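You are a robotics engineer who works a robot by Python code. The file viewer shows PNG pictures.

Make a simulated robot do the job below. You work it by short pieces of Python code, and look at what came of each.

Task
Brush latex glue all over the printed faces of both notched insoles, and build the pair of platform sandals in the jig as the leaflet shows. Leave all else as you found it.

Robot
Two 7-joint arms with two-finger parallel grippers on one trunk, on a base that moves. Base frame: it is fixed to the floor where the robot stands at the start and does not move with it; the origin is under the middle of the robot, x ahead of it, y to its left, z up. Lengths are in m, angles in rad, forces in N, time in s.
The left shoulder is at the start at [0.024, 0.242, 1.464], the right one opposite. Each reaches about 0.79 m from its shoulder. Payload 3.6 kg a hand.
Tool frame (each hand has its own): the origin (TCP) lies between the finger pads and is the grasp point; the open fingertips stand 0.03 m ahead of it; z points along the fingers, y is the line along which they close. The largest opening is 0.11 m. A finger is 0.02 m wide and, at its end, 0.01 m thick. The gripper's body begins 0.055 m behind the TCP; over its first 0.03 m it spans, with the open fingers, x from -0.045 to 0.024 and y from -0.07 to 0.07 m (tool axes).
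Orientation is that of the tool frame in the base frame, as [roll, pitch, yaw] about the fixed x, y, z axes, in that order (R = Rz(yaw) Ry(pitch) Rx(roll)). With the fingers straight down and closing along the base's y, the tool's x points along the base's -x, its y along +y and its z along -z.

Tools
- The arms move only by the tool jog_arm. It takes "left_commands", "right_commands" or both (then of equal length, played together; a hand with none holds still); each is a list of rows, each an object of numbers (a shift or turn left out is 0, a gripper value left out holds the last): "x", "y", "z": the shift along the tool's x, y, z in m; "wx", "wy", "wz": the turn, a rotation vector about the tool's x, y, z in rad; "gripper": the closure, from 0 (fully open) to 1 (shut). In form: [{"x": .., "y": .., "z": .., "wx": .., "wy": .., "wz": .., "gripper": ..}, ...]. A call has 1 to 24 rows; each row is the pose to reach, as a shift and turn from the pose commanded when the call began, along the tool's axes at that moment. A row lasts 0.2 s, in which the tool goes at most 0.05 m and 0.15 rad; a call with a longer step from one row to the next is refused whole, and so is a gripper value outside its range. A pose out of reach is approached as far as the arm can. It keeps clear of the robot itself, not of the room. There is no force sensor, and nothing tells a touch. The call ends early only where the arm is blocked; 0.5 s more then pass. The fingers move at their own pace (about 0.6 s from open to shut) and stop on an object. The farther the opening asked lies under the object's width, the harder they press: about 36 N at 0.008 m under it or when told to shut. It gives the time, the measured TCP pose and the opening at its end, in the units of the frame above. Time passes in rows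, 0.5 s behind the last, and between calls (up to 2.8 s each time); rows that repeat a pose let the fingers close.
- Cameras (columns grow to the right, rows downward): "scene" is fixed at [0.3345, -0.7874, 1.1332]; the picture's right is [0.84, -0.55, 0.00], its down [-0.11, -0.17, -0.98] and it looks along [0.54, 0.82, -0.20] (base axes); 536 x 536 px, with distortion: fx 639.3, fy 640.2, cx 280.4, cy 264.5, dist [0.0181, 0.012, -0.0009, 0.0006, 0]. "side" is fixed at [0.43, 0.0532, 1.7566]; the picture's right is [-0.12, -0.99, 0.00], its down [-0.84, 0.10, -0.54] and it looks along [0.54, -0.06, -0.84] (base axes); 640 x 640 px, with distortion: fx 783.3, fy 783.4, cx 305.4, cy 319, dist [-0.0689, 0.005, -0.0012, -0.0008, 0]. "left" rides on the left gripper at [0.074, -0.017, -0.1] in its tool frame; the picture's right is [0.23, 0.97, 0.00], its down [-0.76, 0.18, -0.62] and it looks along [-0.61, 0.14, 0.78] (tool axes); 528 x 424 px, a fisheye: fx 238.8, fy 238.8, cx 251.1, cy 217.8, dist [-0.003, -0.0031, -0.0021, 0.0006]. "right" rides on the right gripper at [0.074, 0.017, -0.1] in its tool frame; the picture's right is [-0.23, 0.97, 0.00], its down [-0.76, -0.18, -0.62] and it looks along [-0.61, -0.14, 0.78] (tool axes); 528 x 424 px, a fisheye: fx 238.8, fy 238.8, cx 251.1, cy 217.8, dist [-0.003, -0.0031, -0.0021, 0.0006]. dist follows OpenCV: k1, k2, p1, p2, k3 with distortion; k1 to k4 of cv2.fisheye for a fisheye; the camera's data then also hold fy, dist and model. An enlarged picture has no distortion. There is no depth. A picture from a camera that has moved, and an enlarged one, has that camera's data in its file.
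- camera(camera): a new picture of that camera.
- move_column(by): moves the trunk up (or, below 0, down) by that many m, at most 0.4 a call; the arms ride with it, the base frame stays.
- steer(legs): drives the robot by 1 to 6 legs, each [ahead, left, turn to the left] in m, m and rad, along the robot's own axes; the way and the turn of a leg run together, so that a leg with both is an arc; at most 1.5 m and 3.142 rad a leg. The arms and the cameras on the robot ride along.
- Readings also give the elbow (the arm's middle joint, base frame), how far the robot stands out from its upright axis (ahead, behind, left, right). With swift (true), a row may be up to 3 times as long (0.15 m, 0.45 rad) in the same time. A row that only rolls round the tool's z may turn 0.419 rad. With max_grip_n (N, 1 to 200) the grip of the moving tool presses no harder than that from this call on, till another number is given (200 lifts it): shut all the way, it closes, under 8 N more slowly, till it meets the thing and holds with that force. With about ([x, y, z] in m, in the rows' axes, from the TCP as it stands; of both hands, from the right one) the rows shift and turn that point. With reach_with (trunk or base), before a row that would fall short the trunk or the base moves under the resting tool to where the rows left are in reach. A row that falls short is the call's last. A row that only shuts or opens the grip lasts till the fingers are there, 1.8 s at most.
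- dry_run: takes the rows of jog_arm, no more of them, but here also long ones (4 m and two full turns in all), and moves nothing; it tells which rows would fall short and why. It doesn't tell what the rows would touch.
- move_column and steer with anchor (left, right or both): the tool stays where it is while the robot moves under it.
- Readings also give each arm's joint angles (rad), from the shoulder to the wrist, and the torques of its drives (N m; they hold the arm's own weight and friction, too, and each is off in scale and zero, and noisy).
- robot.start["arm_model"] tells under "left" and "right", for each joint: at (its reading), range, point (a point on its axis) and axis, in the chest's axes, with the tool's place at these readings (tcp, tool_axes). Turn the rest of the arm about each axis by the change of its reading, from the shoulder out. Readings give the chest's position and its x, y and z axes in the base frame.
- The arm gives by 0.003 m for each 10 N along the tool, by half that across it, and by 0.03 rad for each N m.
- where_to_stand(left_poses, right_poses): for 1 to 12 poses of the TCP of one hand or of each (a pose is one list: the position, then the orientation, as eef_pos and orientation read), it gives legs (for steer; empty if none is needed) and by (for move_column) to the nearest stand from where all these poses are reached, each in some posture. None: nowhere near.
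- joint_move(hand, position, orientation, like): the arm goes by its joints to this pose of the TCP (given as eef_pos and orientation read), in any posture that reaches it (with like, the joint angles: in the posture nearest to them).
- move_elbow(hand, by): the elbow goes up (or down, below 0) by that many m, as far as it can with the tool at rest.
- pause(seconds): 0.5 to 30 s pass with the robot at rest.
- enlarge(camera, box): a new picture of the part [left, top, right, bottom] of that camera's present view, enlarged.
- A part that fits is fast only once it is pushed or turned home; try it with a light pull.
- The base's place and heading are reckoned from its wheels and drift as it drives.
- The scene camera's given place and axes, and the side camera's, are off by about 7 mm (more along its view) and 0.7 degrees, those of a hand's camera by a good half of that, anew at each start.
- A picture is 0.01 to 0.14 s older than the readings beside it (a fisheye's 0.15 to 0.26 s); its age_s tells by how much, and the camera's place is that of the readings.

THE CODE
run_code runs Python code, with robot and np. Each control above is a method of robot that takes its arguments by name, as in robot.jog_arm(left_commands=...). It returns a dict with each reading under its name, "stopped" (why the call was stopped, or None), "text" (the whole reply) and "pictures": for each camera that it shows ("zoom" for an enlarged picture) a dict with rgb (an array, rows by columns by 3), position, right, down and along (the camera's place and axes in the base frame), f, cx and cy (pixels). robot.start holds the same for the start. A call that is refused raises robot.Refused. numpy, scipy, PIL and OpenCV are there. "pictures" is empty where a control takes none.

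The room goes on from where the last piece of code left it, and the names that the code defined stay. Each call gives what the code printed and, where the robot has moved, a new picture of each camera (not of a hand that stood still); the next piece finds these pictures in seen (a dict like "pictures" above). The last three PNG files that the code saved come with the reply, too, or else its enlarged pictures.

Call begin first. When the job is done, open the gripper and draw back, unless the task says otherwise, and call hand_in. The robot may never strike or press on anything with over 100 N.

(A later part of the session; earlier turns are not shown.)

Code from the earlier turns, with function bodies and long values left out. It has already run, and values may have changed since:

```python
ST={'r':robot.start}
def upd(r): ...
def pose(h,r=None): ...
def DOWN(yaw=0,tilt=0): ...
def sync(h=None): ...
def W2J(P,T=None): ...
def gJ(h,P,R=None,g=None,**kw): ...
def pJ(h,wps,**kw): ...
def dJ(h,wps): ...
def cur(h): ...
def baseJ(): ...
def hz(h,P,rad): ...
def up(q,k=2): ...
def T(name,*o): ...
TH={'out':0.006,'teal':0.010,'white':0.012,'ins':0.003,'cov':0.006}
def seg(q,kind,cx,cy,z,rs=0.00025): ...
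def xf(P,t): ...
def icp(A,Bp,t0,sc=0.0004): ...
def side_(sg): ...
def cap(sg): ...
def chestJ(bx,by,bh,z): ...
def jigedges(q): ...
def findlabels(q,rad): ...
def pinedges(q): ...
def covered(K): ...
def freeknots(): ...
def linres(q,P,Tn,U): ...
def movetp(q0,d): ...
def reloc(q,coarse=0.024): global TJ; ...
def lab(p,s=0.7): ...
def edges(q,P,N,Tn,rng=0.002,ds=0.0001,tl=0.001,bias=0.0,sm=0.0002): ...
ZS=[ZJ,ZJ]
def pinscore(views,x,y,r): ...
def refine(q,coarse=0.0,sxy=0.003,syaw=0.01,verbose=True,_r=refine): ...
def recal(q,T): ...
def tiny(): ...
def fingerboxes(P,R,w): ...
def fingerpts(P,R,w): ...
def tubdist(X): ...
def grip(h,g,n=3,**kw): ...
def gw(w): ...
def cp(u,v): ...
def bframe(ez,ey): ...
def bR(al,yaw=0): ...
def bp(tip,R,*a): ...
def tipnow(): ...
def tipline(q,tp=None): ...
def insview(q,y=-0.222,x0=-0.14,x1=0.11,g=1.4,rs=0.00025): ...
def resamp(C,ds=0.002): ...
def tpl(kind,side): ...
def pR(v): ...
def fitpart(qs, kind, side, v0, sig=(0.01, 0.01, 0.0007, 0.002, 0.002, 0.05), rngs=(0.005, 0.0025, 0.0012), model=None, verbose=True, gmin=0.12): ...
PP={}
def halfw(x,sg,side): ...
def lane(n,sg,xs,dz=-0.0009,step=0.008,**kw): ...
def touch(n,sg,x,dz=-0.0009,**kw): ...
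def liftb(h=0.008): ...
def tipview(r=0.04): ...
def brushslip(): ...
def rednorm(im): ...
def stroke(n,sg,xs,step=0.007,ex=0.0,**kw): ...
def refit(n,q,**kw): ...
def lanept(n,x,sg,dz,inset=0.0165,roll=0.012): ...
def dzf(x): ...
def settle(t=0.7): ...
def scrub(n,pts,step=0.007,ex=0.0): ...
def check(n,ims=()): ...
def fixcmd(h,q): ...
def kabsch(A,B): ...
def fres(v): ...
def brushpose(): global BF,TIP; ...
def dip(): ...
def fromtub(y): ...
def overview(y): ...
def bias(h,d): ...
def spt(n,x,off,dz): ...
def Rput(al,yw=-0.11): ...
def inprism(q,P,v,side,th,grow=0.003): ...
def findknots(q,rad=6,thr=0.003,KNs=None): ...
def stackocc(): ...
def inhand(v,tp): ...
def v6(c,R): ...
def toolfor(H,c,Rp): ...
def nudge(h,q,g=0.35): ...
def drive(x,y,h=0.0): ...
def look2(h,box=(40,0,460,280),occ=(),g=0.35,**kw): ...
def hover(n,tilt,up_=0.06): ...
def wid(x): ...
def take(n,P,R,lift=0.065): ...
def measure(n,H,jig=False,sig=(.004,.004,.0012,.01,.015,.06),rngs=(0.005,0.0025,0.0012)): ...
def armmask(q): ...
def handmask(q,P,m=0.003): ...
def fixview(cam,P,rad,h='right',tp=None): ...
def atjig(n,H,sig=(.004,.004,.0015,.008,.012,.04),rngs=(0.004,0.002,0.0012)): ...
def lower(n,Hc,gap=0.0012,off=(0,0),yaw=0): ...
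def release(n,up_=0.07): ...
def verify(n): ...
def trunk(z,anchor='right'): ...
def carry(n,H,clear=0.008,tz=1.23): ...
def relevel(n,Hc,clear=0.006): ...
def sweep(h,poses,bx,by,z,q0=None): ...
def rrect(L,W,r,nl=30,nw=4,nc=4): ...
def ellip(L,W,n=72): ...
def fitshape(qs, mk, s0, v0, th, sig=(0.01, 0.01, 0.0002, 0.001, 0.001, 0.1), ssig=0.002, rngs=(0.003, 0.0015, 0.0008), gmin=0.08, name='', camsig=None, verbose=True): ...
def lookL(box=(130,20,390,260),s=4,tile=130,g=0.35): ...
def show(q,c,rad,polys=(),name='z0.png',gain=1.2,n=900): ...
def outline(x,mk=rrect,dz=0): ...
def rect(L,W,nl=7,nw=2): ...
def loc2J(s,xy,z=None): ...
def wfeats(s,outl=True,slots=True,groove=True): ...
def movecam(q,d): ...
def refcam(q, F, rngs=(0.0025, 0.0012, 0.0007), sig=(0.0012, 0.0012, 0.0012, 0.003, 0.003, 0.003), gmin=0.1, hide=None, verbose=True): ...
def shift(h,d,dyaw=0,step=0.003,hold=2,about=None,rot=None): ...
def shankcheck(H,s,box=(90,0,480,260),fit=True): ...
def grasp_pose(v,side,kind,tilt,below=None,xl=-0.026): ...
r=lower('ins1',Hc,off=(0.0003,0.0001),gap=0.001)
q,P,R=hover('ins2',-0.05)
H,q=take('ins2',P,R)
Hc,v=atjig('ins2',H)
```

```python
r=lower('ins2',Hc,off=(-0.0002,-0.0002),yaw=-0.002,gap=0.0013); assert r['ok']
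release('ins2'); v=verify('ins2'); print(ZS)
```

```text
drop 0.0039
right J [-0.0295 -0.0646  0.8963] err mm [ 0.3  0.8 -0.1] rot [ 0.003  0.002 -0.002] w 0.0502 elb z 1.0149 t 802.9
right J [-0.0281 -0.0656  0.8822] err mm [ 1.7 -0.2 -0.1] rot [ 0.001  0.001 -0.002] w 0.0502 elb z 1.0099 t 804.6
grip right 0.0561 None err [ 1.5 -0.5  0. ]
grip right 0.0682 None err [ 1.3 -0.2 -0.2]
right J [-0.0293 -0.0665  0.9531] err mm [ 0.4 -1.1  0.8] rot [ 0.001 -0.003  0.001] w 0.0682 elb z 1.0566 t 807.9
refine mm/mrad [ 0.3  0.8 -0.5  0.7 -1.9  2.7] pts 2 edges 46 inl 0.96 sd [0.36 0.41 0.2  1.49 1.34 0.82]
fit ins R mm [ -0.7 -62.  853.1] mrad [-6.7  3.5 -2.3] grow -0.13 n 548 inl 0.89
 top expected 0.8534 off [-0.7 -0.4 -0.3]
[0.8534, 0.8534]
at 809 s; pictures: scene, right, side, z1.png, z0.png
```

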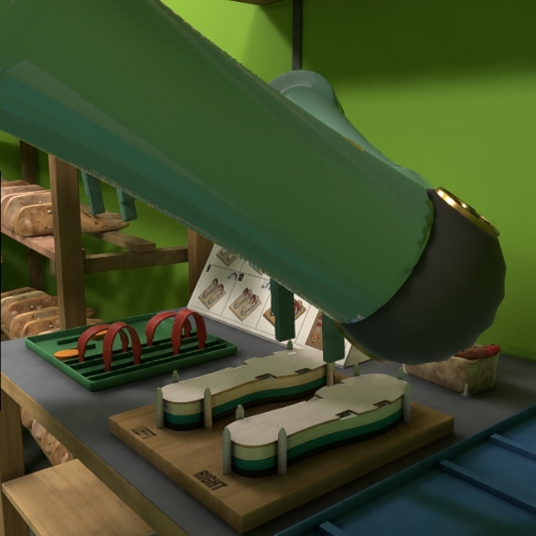

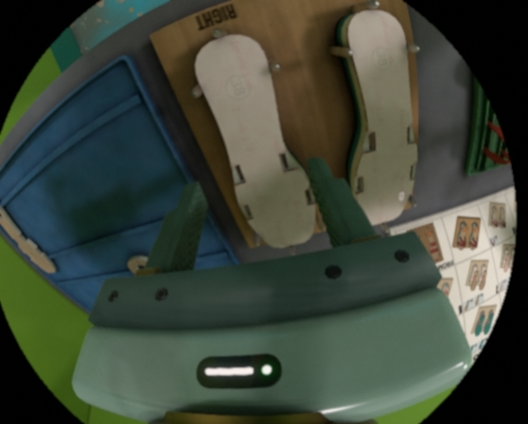

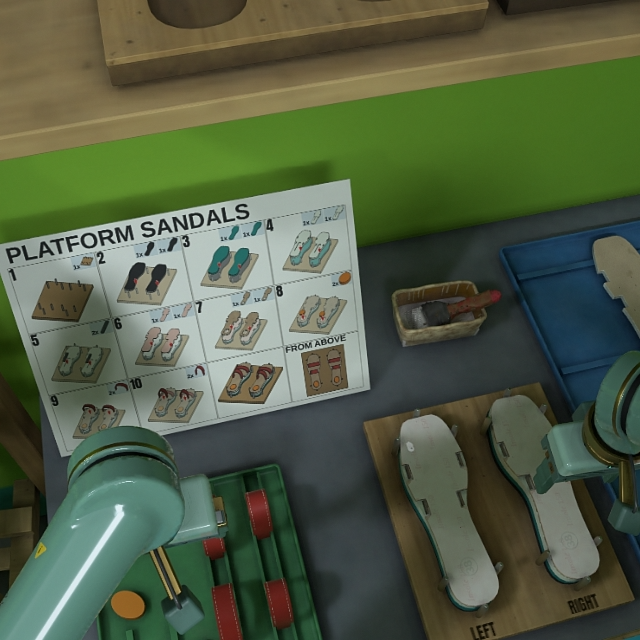

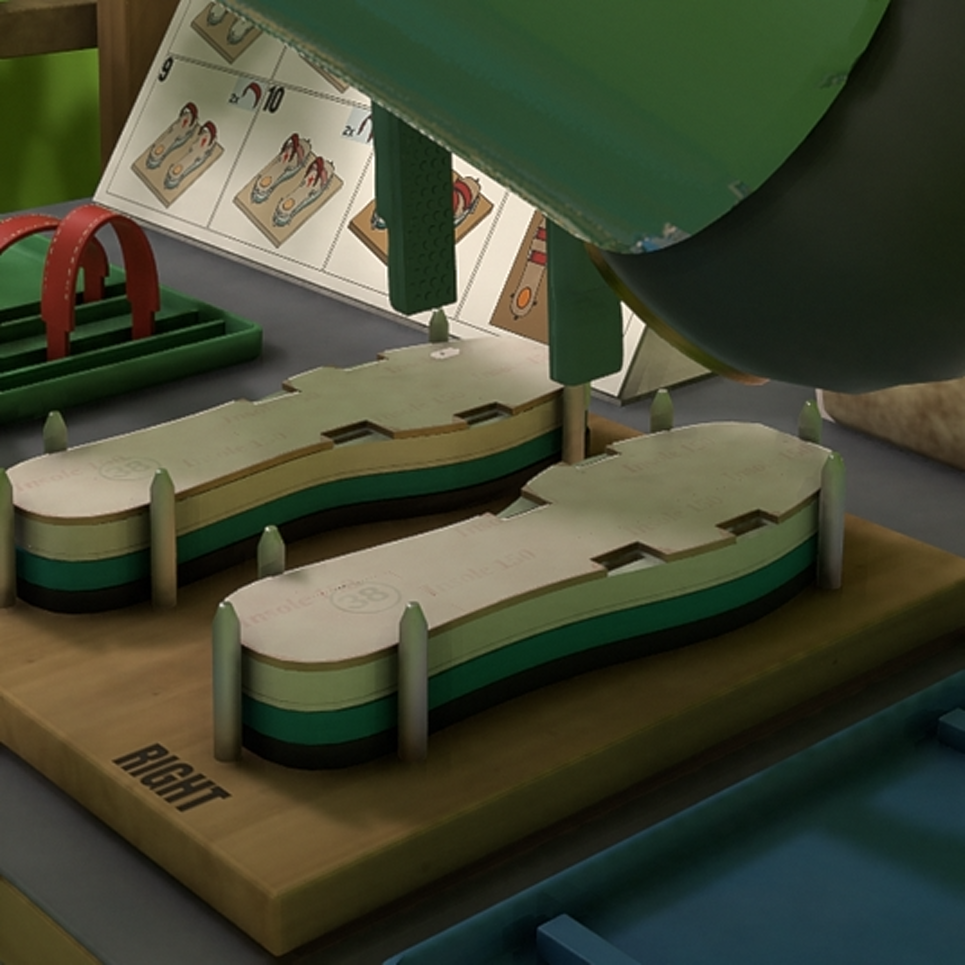

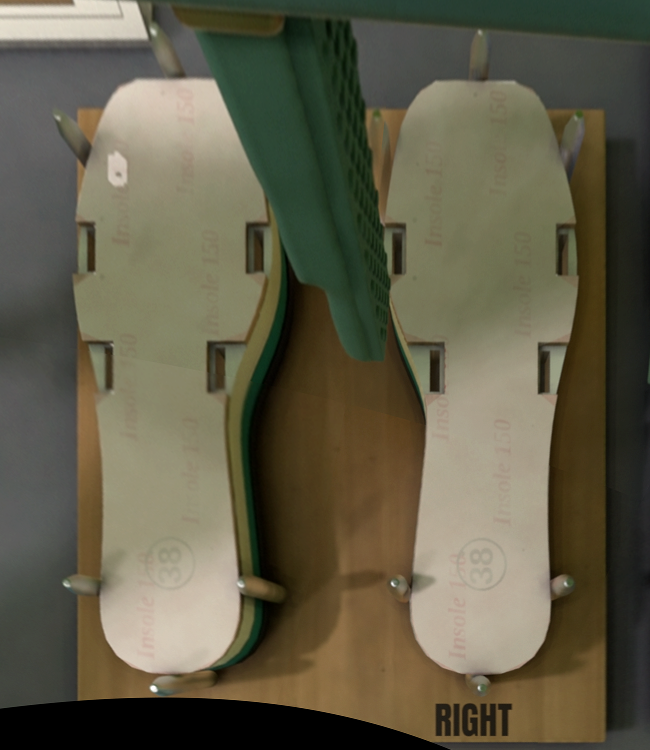

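```python
r=gJ('right',(0.05,-0.28,0.95),DOWN(0,-0.35)); trunk(1.145)
P,R=grasp_pose(PP['covF'],'L','cov',-0.35)
t=dJ('right',[((P[0],P[1],0.95),R),(P,R)]); print(t)
if 'every' in t: q,P,R=hover('covF',-0.35)
```

```text
right J [ 0.0502 -0.2793  0.9508] err mm [0.2 0.7 0.8] rot [-0.003  0.001  0.003] w 0.0682 elb z 1.0386 t 810.3
column None [0.3207, -0.2065, 1.1469] L [-0.0182  0.3802  0.9559] R [ 0.0504 -0.28    0.9512] elb 1.1036 0.9981 []
every row is in reach
right J [ 0.2012 -0.3203  0.9024] err mm [-0.1  0.4  1. ] rot [-0.003 -0.002 -0.   ] w 0.0781 elb z 1.0038 t 814.6
fit cov L mm [ 235.6 -323.9  819.6] mrad [ 1.2  1.1 -2.3] grow -0.11 n 224 inl 0.79
at 815 s; pictures: scene, right, left, side, z0.png
```

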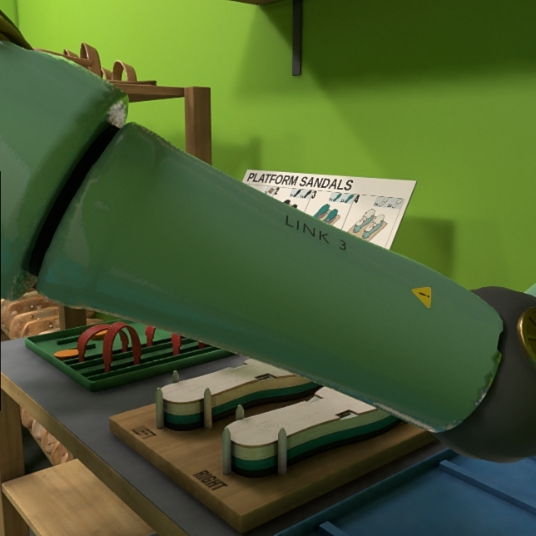

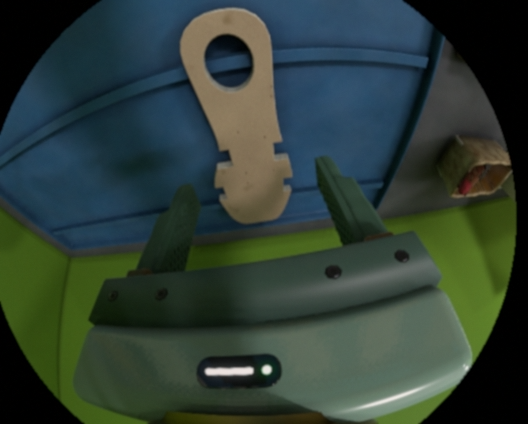

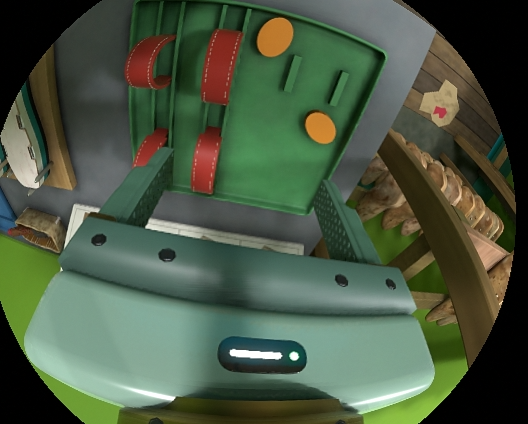

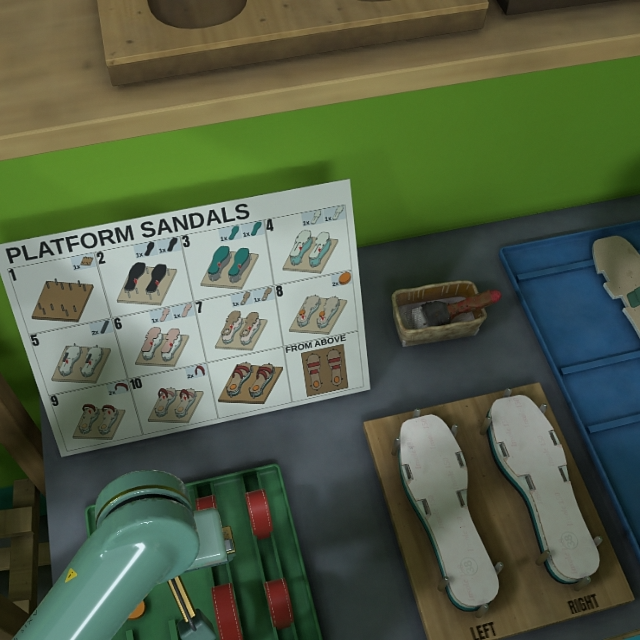

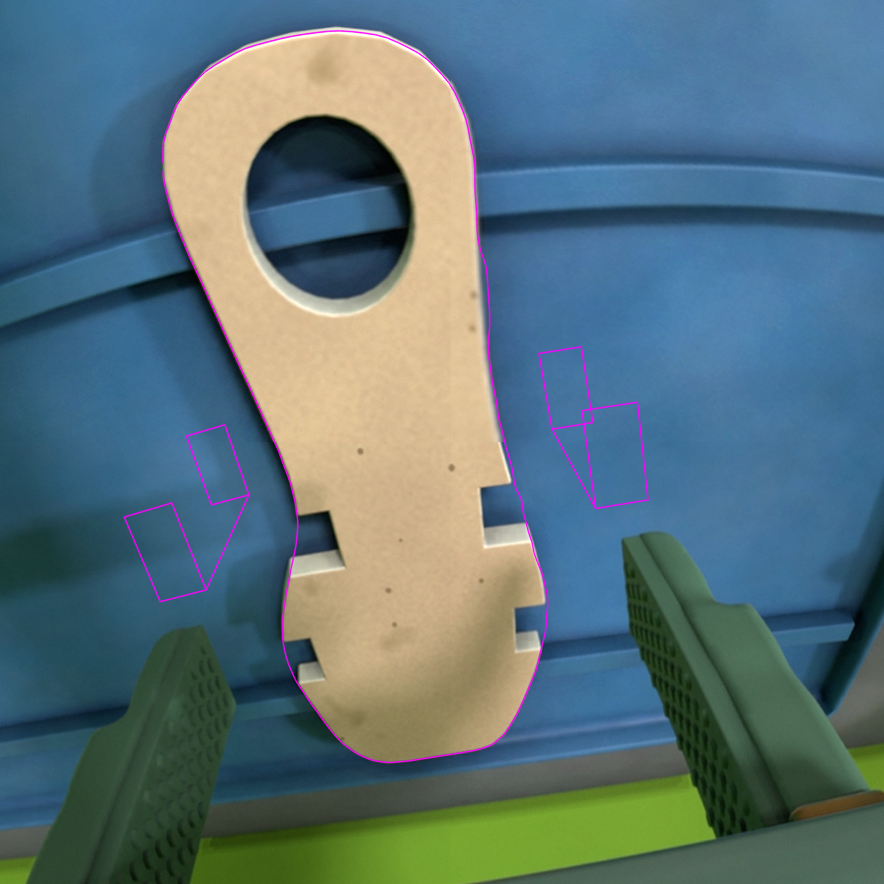

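```python
TH['cov']=0.008; v=refit('covF',q); P,R=grasp_pose(v,'L','cov',-0.35,below=0.001)
H,q=take('covF',P,R); assert 0.046<q['w']<0.054
carry('covF',H); Hc,v=atjig('covF',H)
```

```text
fit cov L mm [ 235.6 -323.9  819.7] mrad [ 1.4  0.9 -1.3] grow -0.28 n 224 inl 0.79
right J [ 0.1987 -0.3224  0.8424] err mm [-1.3 -1.2  0.5] rot [-0.004 -0.003 -0.002] w 0.0719 elb z 0.9873 t 816.6
grip right 0.0581 None err [-0.5  0.4 -0.3]
grip right 0.05 None err [-0.6  0.5 -0.1]
right J [ 0.2011 -0.3197  0.9064] err mm [ 1.1  1.6 -0.5] rot [ 0.     0.006 -0.002] w 0.05 elb z 1.0082 t 819.9
fit cov L mm [ 235.3 -322.7  884.2] mrad [ 2.3  8.  -9.4] grow -0.44 n 109 inl 0.72
 in-hand change mm [-0.8  0.3 -0.6] mrad [ 0.4  2.2 -6.2] w 0.05
right J [ 0.0064 -0.3212  0.9157] err mm [ 1.3 -0.2 -0.4] rot [0.    0.004 0.   ] w 0.05 elb z 0.988 t 822.7
column None [0.2935, -0.2105, 1.2294] L [-0.0214  0.3809  1.0393] R [ 0.0064 -0.3211  0.9153] elb 1.1924 1.0271 []
right J [-0.0364  0.0641  0.9052] err mm [-1.5  0.4  1.1] rot [ 0.005 -0.002  0.005] w 0.05 elb z 0.9678 t 828.1
refine mm/mrad [ 0.5 -0.7 -0.4  0.1 -0.4  2.3] pts 0 edges 17 inl 1.0 sd [0.32 0.43 0.36 1.84 1.93 1.64]
fit cov L mm [ -0.4  61.3 882.4] mrad [ 3.2 -0.7  8.8] grow -0.37 n 285 inl 0.91
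 off slot mm [-0.4 -0.3] bottom 0.8744
at 829 s; pictures: scene, right, left, side, z0.png
```

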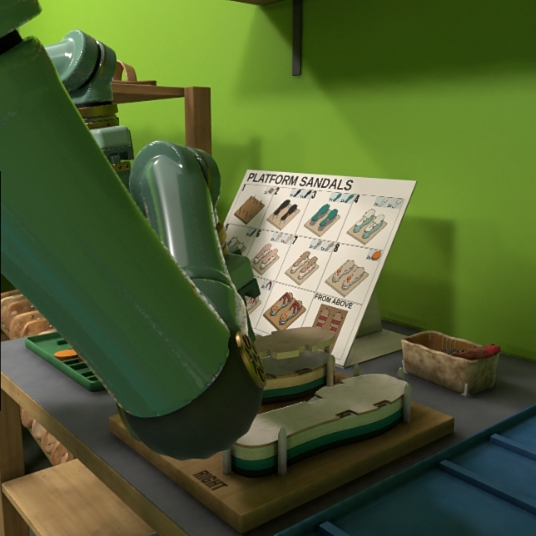

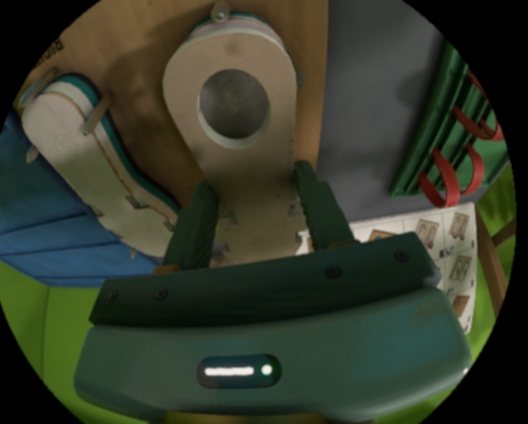

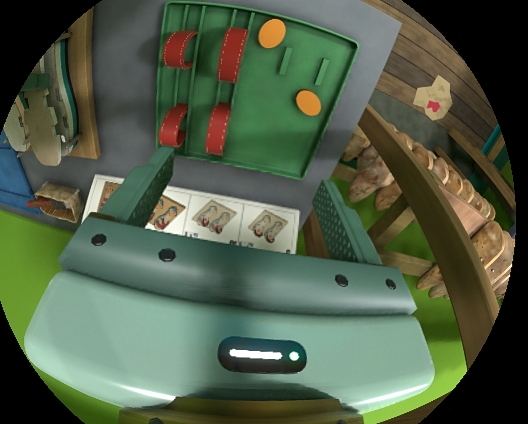

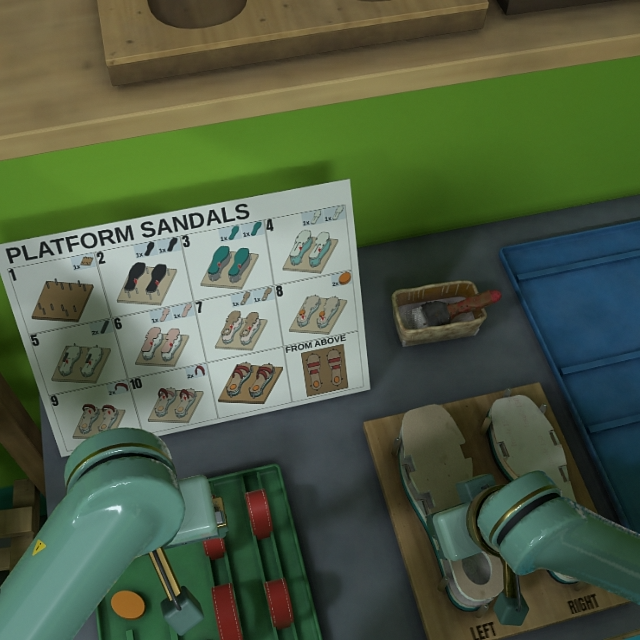

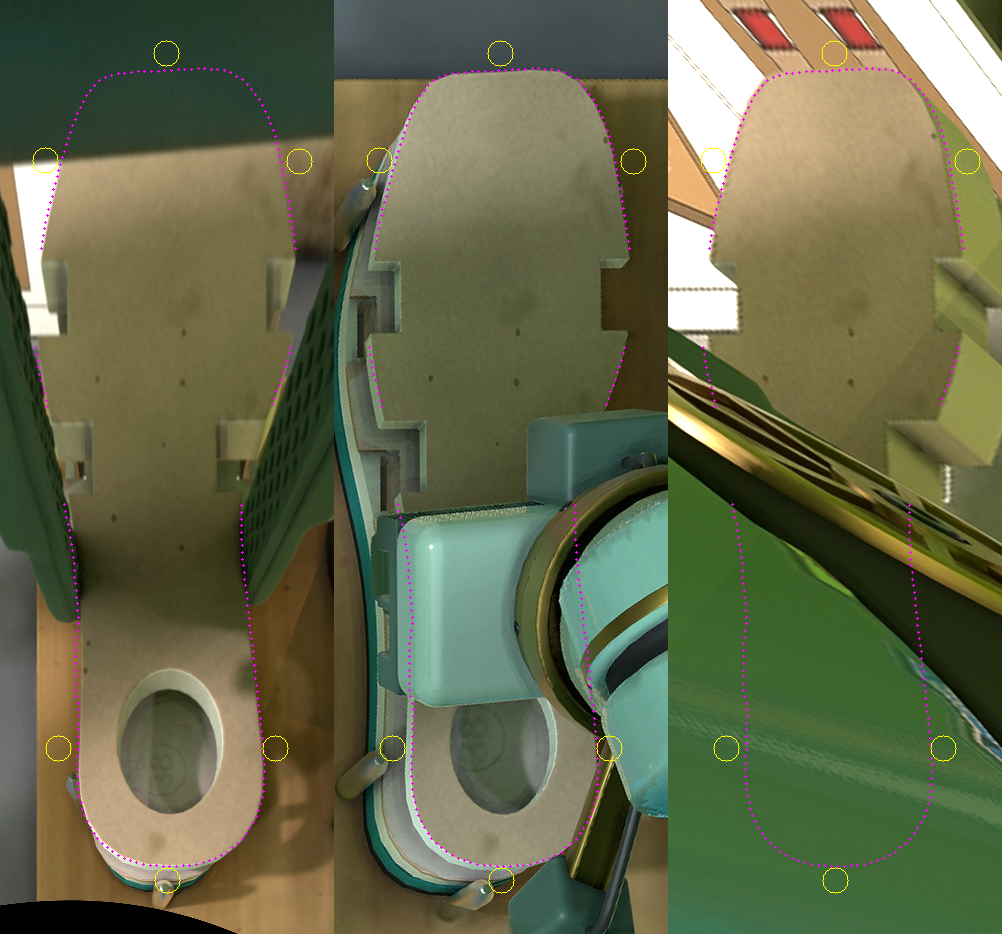

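```python
print(W2J(ST['r']['right_elbow']))
p,R=cur('right'); pJ('right',[(p+[0,0,0.008],R,None,0.004)])
r=upd(robot.move_elbow(hand='right',by=0.07)); print(r['stopped'],W2J(r['right_elbow']),W2J(pose('right')[0]),cur('right')[0]); settle(0.5)
sync('right')
Hc,v=atjig('covF',H); Hc,v=relevel('covF',Hc)
```

```text
[-0.2327 -0.1783  0.9678]
right J [-0.0353  0.0627  0.9125] err mm [-0.4 -1.   0.4] rot [ 0.006 -0.002  0.005] w 0.05 elb z 0.9701 t 829.4
None [-0.1601 -0.2246  1.0451] [-0.0364  0.065   0.9121] [-0.0349  0.0637  0.9121]
refine mm/mrad [ 0.1 -0.8  0.  -0.6 -0.4  1. ] pts 1 edges 19 inl 0.95 sd [0.34 0.39 0.25 1.76 1.91 1.61]
fit cov L mm [ -0.3  61.3 889.4] mrad [ 1.3 -1.8  8.6] grow -0.1 n 322 inl 0.93
 off slot mm [-0.3 -0.3] bottom 0.8814
right J [-0.0367  0.0638  0.9048] err mm [-1.4 -0.3  2.7] rot [ 0.001 -0.001  0.001] w 0.05 elb z 1.0389 t 832.6
refine mm/mrad [ 0.6 -0.6 -1.  -0.4 -0.3  1.5] pts 1 edges 18 inl 0.95 sd [0.31 0.28 0.25 1.57 1.92 1.5 ]
fit cov L mm [  0.   61.5 879.8] mrad [-0.8 -0.7 -0.1] grow -0.16 n 317 inl 0.92
 off slot mm [ 0.  -0.1] bottom 0.8718
at 833 s; pictures: scene, side, z0.png
```

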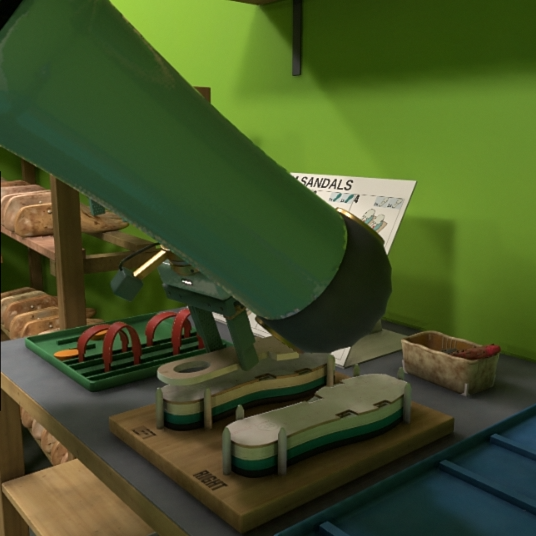

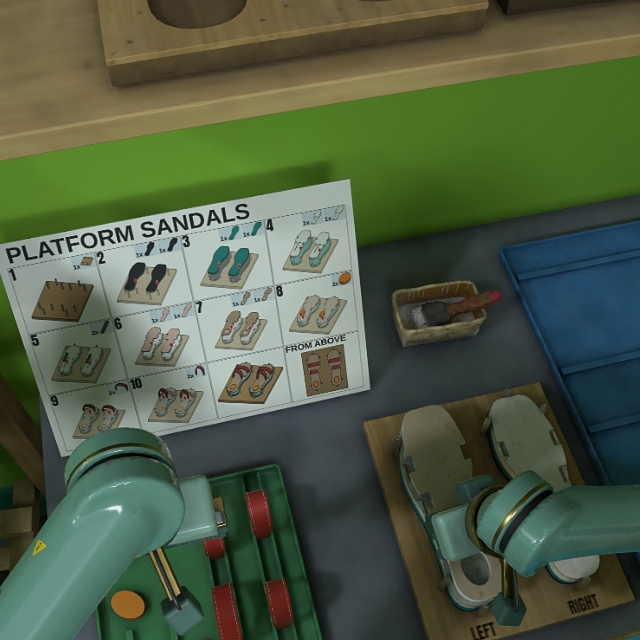

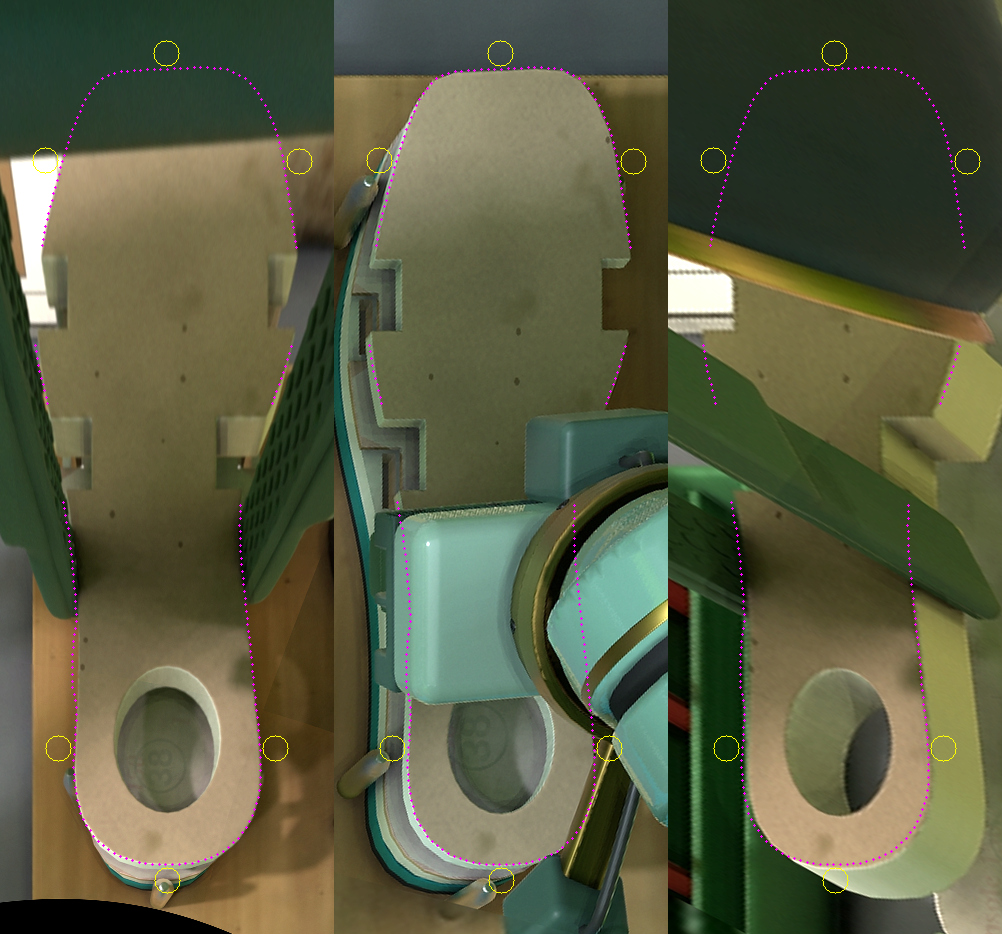

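```python
r=lower('covF',Hc,off=(0.0003,0.0001),gap=0.001); assert r['ok']
release('covF'); v=verify('covF'); print(ZS)
```

```text
drop 0.0024
right J [-0.0352  0.0646  0.899 ] err mm [-0.2  0.3  0.4] rot [ 0.    -0.001  0.001] w 0.05 elb z 1.0361 t 833.9
right J [-0.0348  0.0646  0.8871] err mm [0.2 0.3 1. ] rot [ 0.    -0.001  0.001] w 0.05 elb z 1.0331 t 835.6
grip right 0.056 None err [ 0.2 -1.1  0.6]
grip right 0.068 None err [0.7 0.2 2. ]
right J [-0.035   0.0653  0.9559] err mm [ 0.   1.  -0.2] rot [ 0.  0. -0.] w 0.068 elb z 1.0674 t 838.5
refine mm/mrad [ 0.4 -1.3 -0.4 -1.2 -0.8  2.4] pts 1 edges 32 inl 0.97 sd [0.36 0.43 0.28 1.63 1.49 1.04]
fit cov L mm [  0.5  61.3 861.1] mrad [-3.3  0.6  2.7] grow -0.23 n 568 inl 0.89
 top expected 0.8614 off [ 0.5 -0.3 -0.3]
[0.8614, 0.8534]
at 839 s; pictures: scene, right, side, z1.png, z0.png
```

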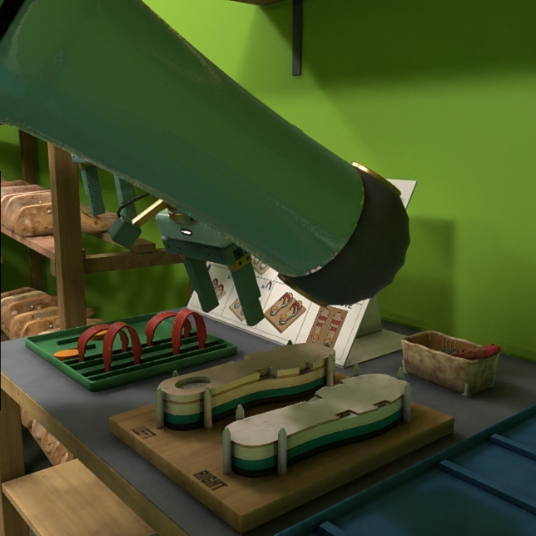

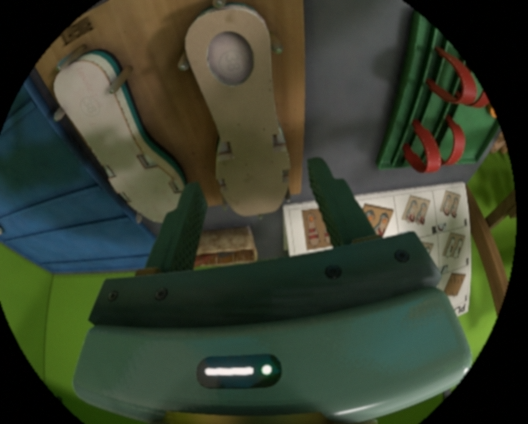

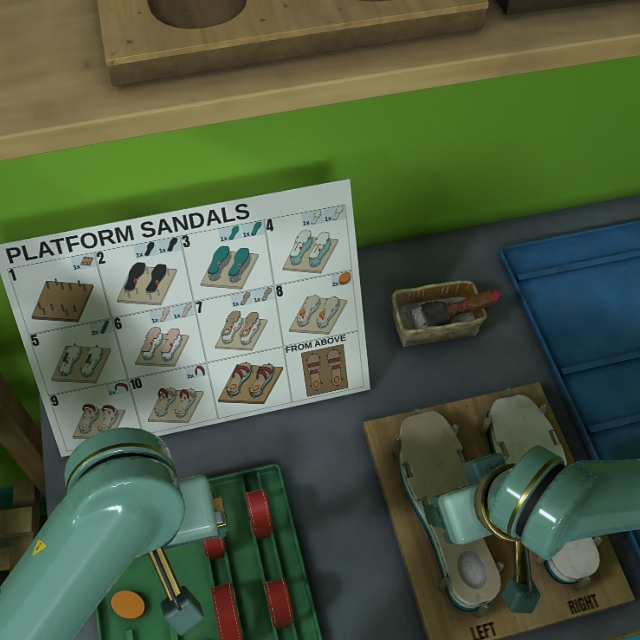

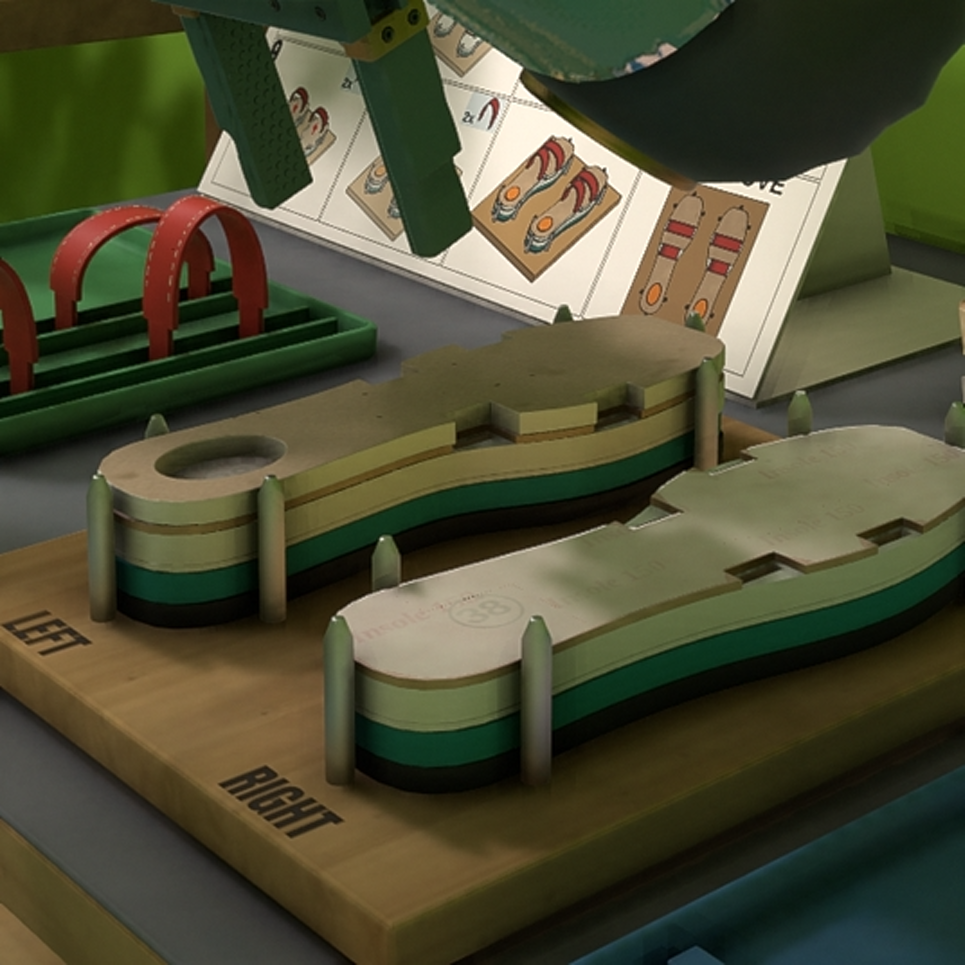

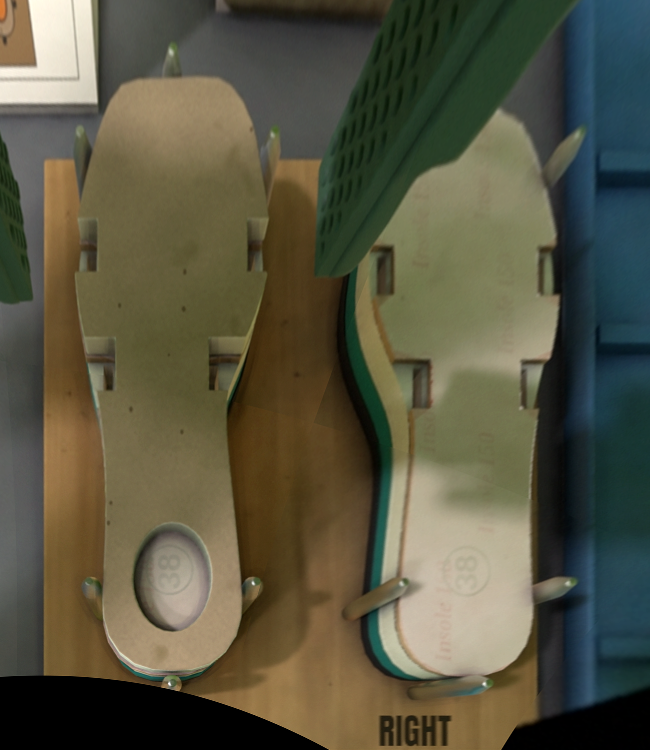

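```python
P,R=grasp_pose(PP['covN'],'R','cov',-0.15); p,_=cur('right')
print(dJ('right',[((P[0],P[1],p[2]),R),(P,R)]))
for z in (1.15,1.19,1.23):
    print(z,*sweep('right',[((P[0],-0.3,0.95),R),((P[0],P[1],0.95),R),(P,R)],baseJ()[0],baseJ()[1],z)[-1])
```

```text
every row is in reach
1.15 [-0.82  1.86  0.28  1.14  2.42 -1.   -0.1 ] 0.0 [-0.291 -0.489  1.174]
1.19 [-1.13  2.    0.28  1.    2.73 -0.85 -0.32] 0.0001 [-0.261 -0.472  1.2  ]
1.23 [-1.13  2.07  0.08  1.1   2.84 -0.64 -0.42] 0.0313 [-0.258 -0.464  1.249]
at 839 s; pictures: scene, side
```

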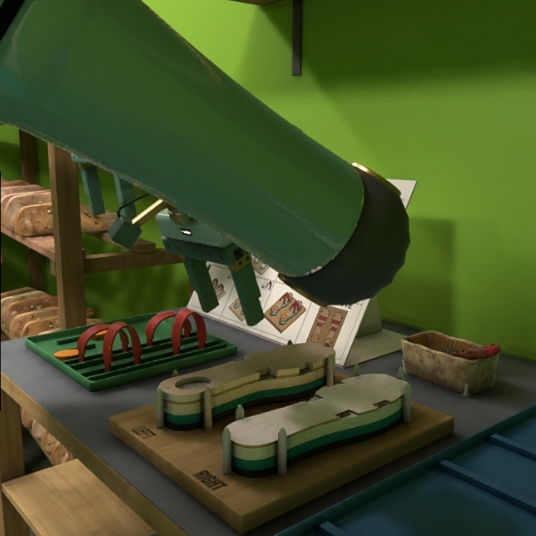

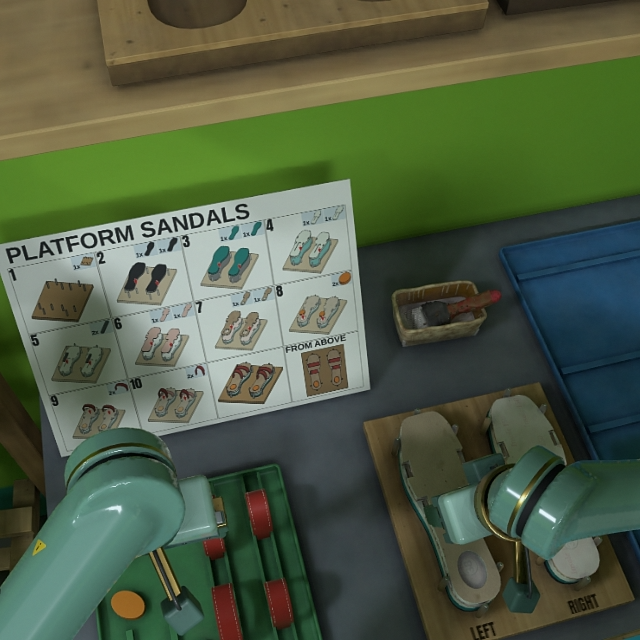

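```python
q,P,R=hover('covN',-0.15); print(ST['r']['right_joint angles'],W2J(ST['r']['right_elbow']))
```

```text
right J [-0.0447 -0.6153  0.905 ] err mm [-0.4 -2.   3.9] rot [-0.004  0.001 -0.002] w 0.0779 elb z 1.1476 t 844.0
fit cov R mm [ -15.3 -611.2  819.4] mrad [-0.8  2.1 -0.3] grow 0.04 n 224 inl 0.83
[0.745, 1.248, -0.689, 0.974, 1.848, -1.496, 0.12] [-0.3261 -0.479   1.1506]
at 845 s; pictures: scene, right, side, z0.png
```

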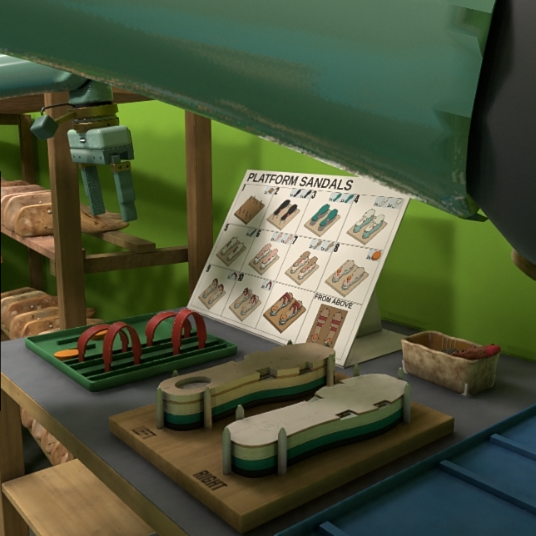

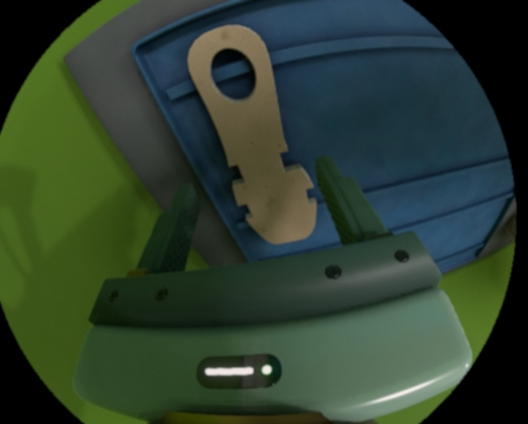

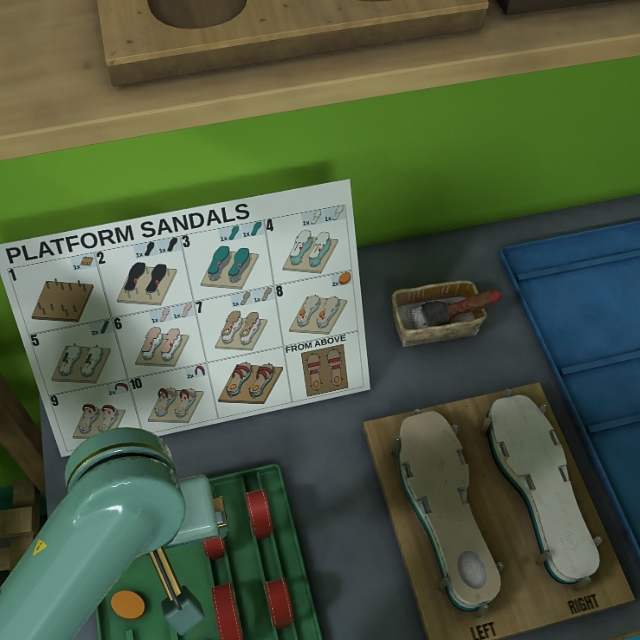

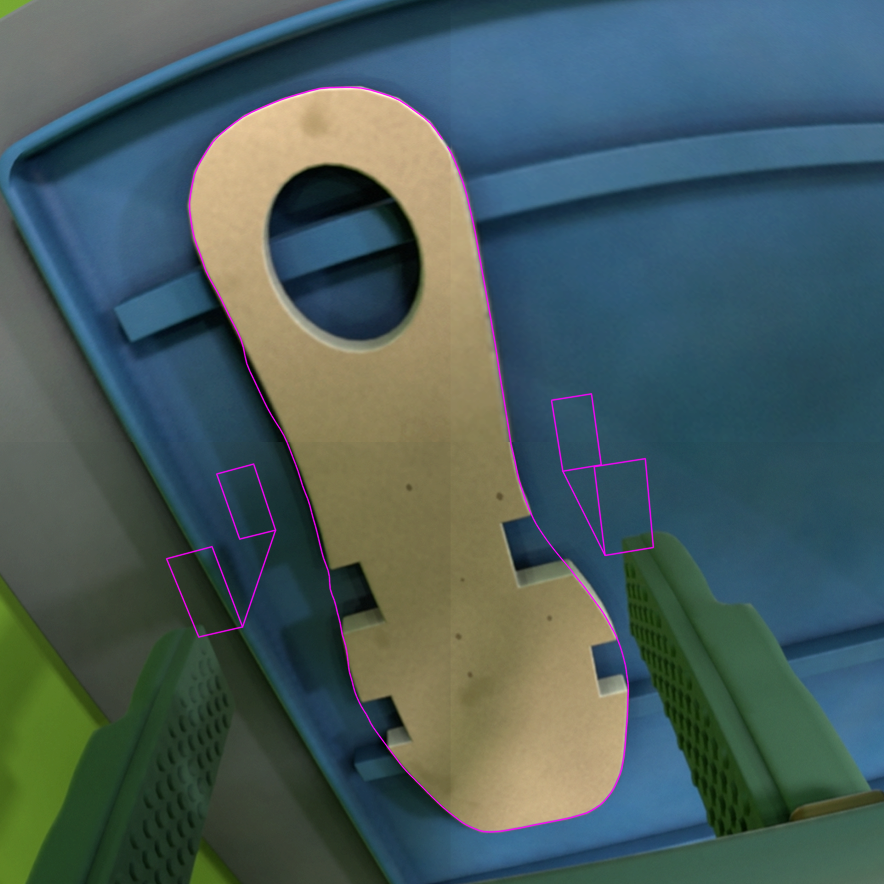

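```python
P,R=grasp_pose(PP['covN'],'R','cov',-0.15,below=0.001)
H,q=take('covN',P,R); assert 0.046<q['w']<0.054
carry('covN',H); Hc,v=atjig('covN',H); print(W2J(ST['r']['right_elbow']))
```

```text
right J [-0.0455 -0.6132  0.8431] err mm [-0.2  1.1  1.5] rot [-0.004  0.001  0.003] w 0.0722 elb z 1.1109 t 846.2
grip right 0.058 None err [0.  0.6 1.1]
grip right 0.0501 None err [-0.2 -0.5  1.1]
right J [-0.0455 -0.614   0.9084] err mm [-0.2  0.3  1.8] rot [-0.002  0.006 -0.004] w 0.0501 elb z 1.1465 t 849.7
fit cov R mm [ -15.9 -611.4  884.6] mrad [-4.4  7.8 -0.9] grow -0.36 n 107 inl 0.81
 in-hand change mm [ 0.3 -0.2 -1.3] mrad [-0.   2.   4.8] w 0.0501
right J [-0.03   -0.0645  0.9066] err mm [ 0.4 -0.2  1.8] rot [ 0.    -0.001  0.003] w 0.0501 elb z 1.0573 t 855.3
refine mm/mrad [ 0.2  0.5  0.2  0.3 -0.   0.3] pts 0 edges 16 inl 1.0 sd [0.42 0.48 0.32 1.87 1.88 1.78]
fit cov R mm [  0.1 -61.5 882. ] mrad [-1.  -0.8  2.7] grow -0.06 n 319 inl 0.9
 off slot mm [0.1 0.1] bottom 0.874
[-0.1849 -0.3219  1.0573]
at 856 s; pictures: scene, right, side, z0.png
```

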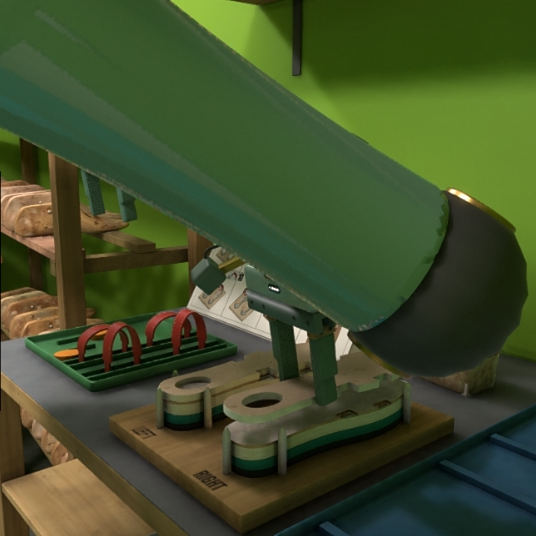

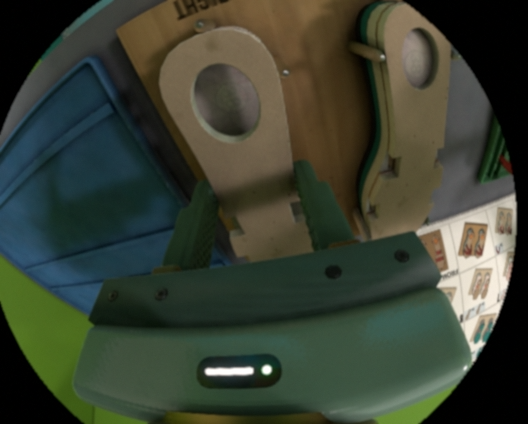

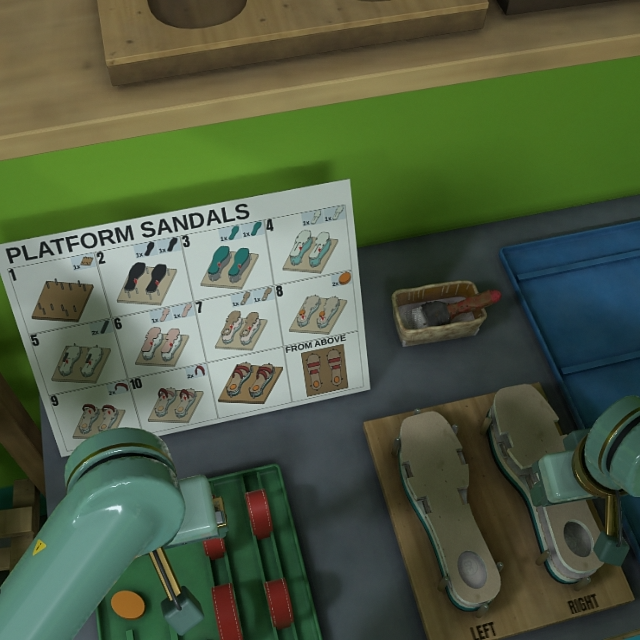

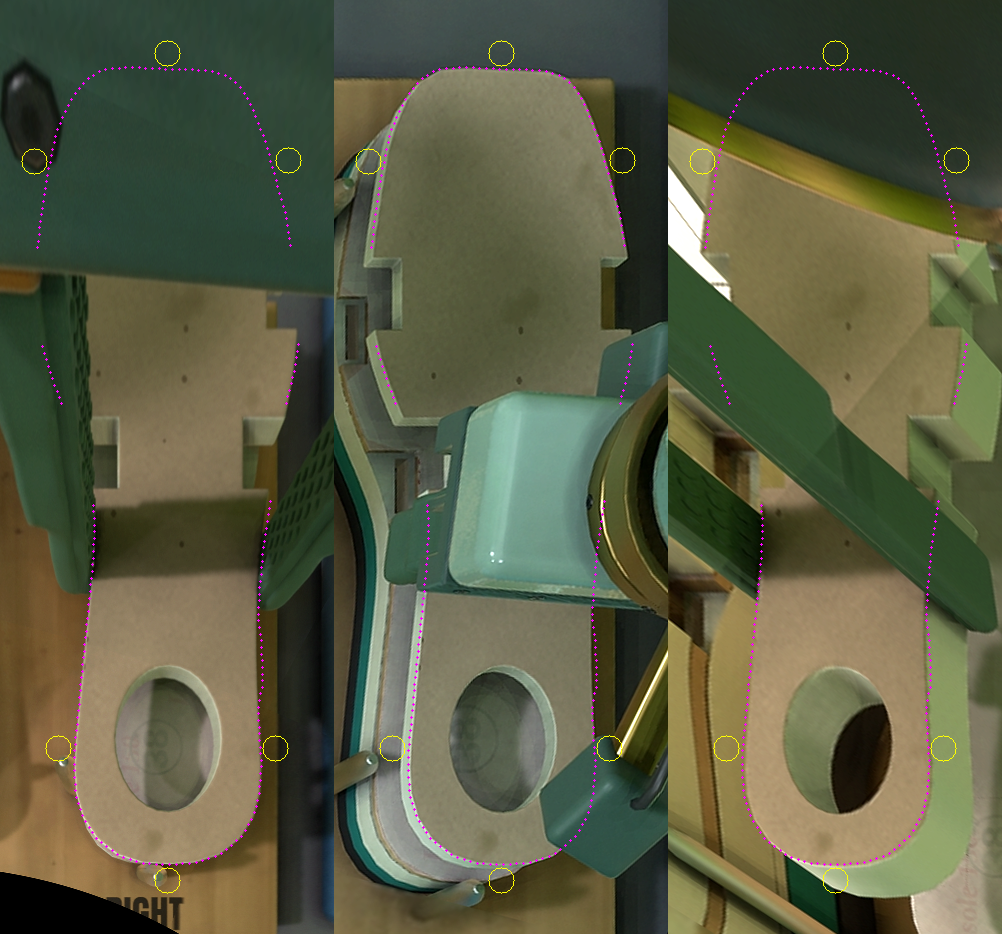

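```python
r=lower('covN',Hc,off=(-0.0002,-0.0001),yaw=-0.002,gap=0.001); assert r['ok']
release('covN'); v=verify('covN'); print(ZS)
```

```text
drop 0.0014
right J [-0.0303 -0.0644  0.8985] err mm [ 0.3  0.  -0.7] rot [ 0.001 -0.002 -0.001] w 0.0501 elb z 1.0548 t 856.7
right J [-0.0307 -0.0637  0.8856] err mm [-0.   0.7 -0.1] rot [ 0.002 -0.003 -0.001] w 0.0501 elb z 1.044 t 858.4
grip right 0.0559 None err [0.4 0.7 0.4]
grip right 0.068 None err [-0.2 -0.2  0.4]
right J [-0.031  -0.0648  0.9558] err mm [-0.4 -0.4  0.1] rot [ 0.001 -0.003 -0.001] w 0.068 elb z 1.0888 t 861.4
refine mm/mrad [ 0.7  1.1 -0.9  0.1 -0.9  1. ] pts 1 edges 37 inl 0.95 sd [0.43 0.48 0.23 1.69 1.58 1.01]
fit cov R mm [ -0.7 -61.4 860.9] mrad [-15.3   3.   -7.5] grow -0.22 n 601 inl 0.92
 top expected 0.8614 off [-0.7  0.2 -0.5]
[0.8614, 0.8614]
at 862 s; pictures: scene, right, side, z1.png, z0.png
```

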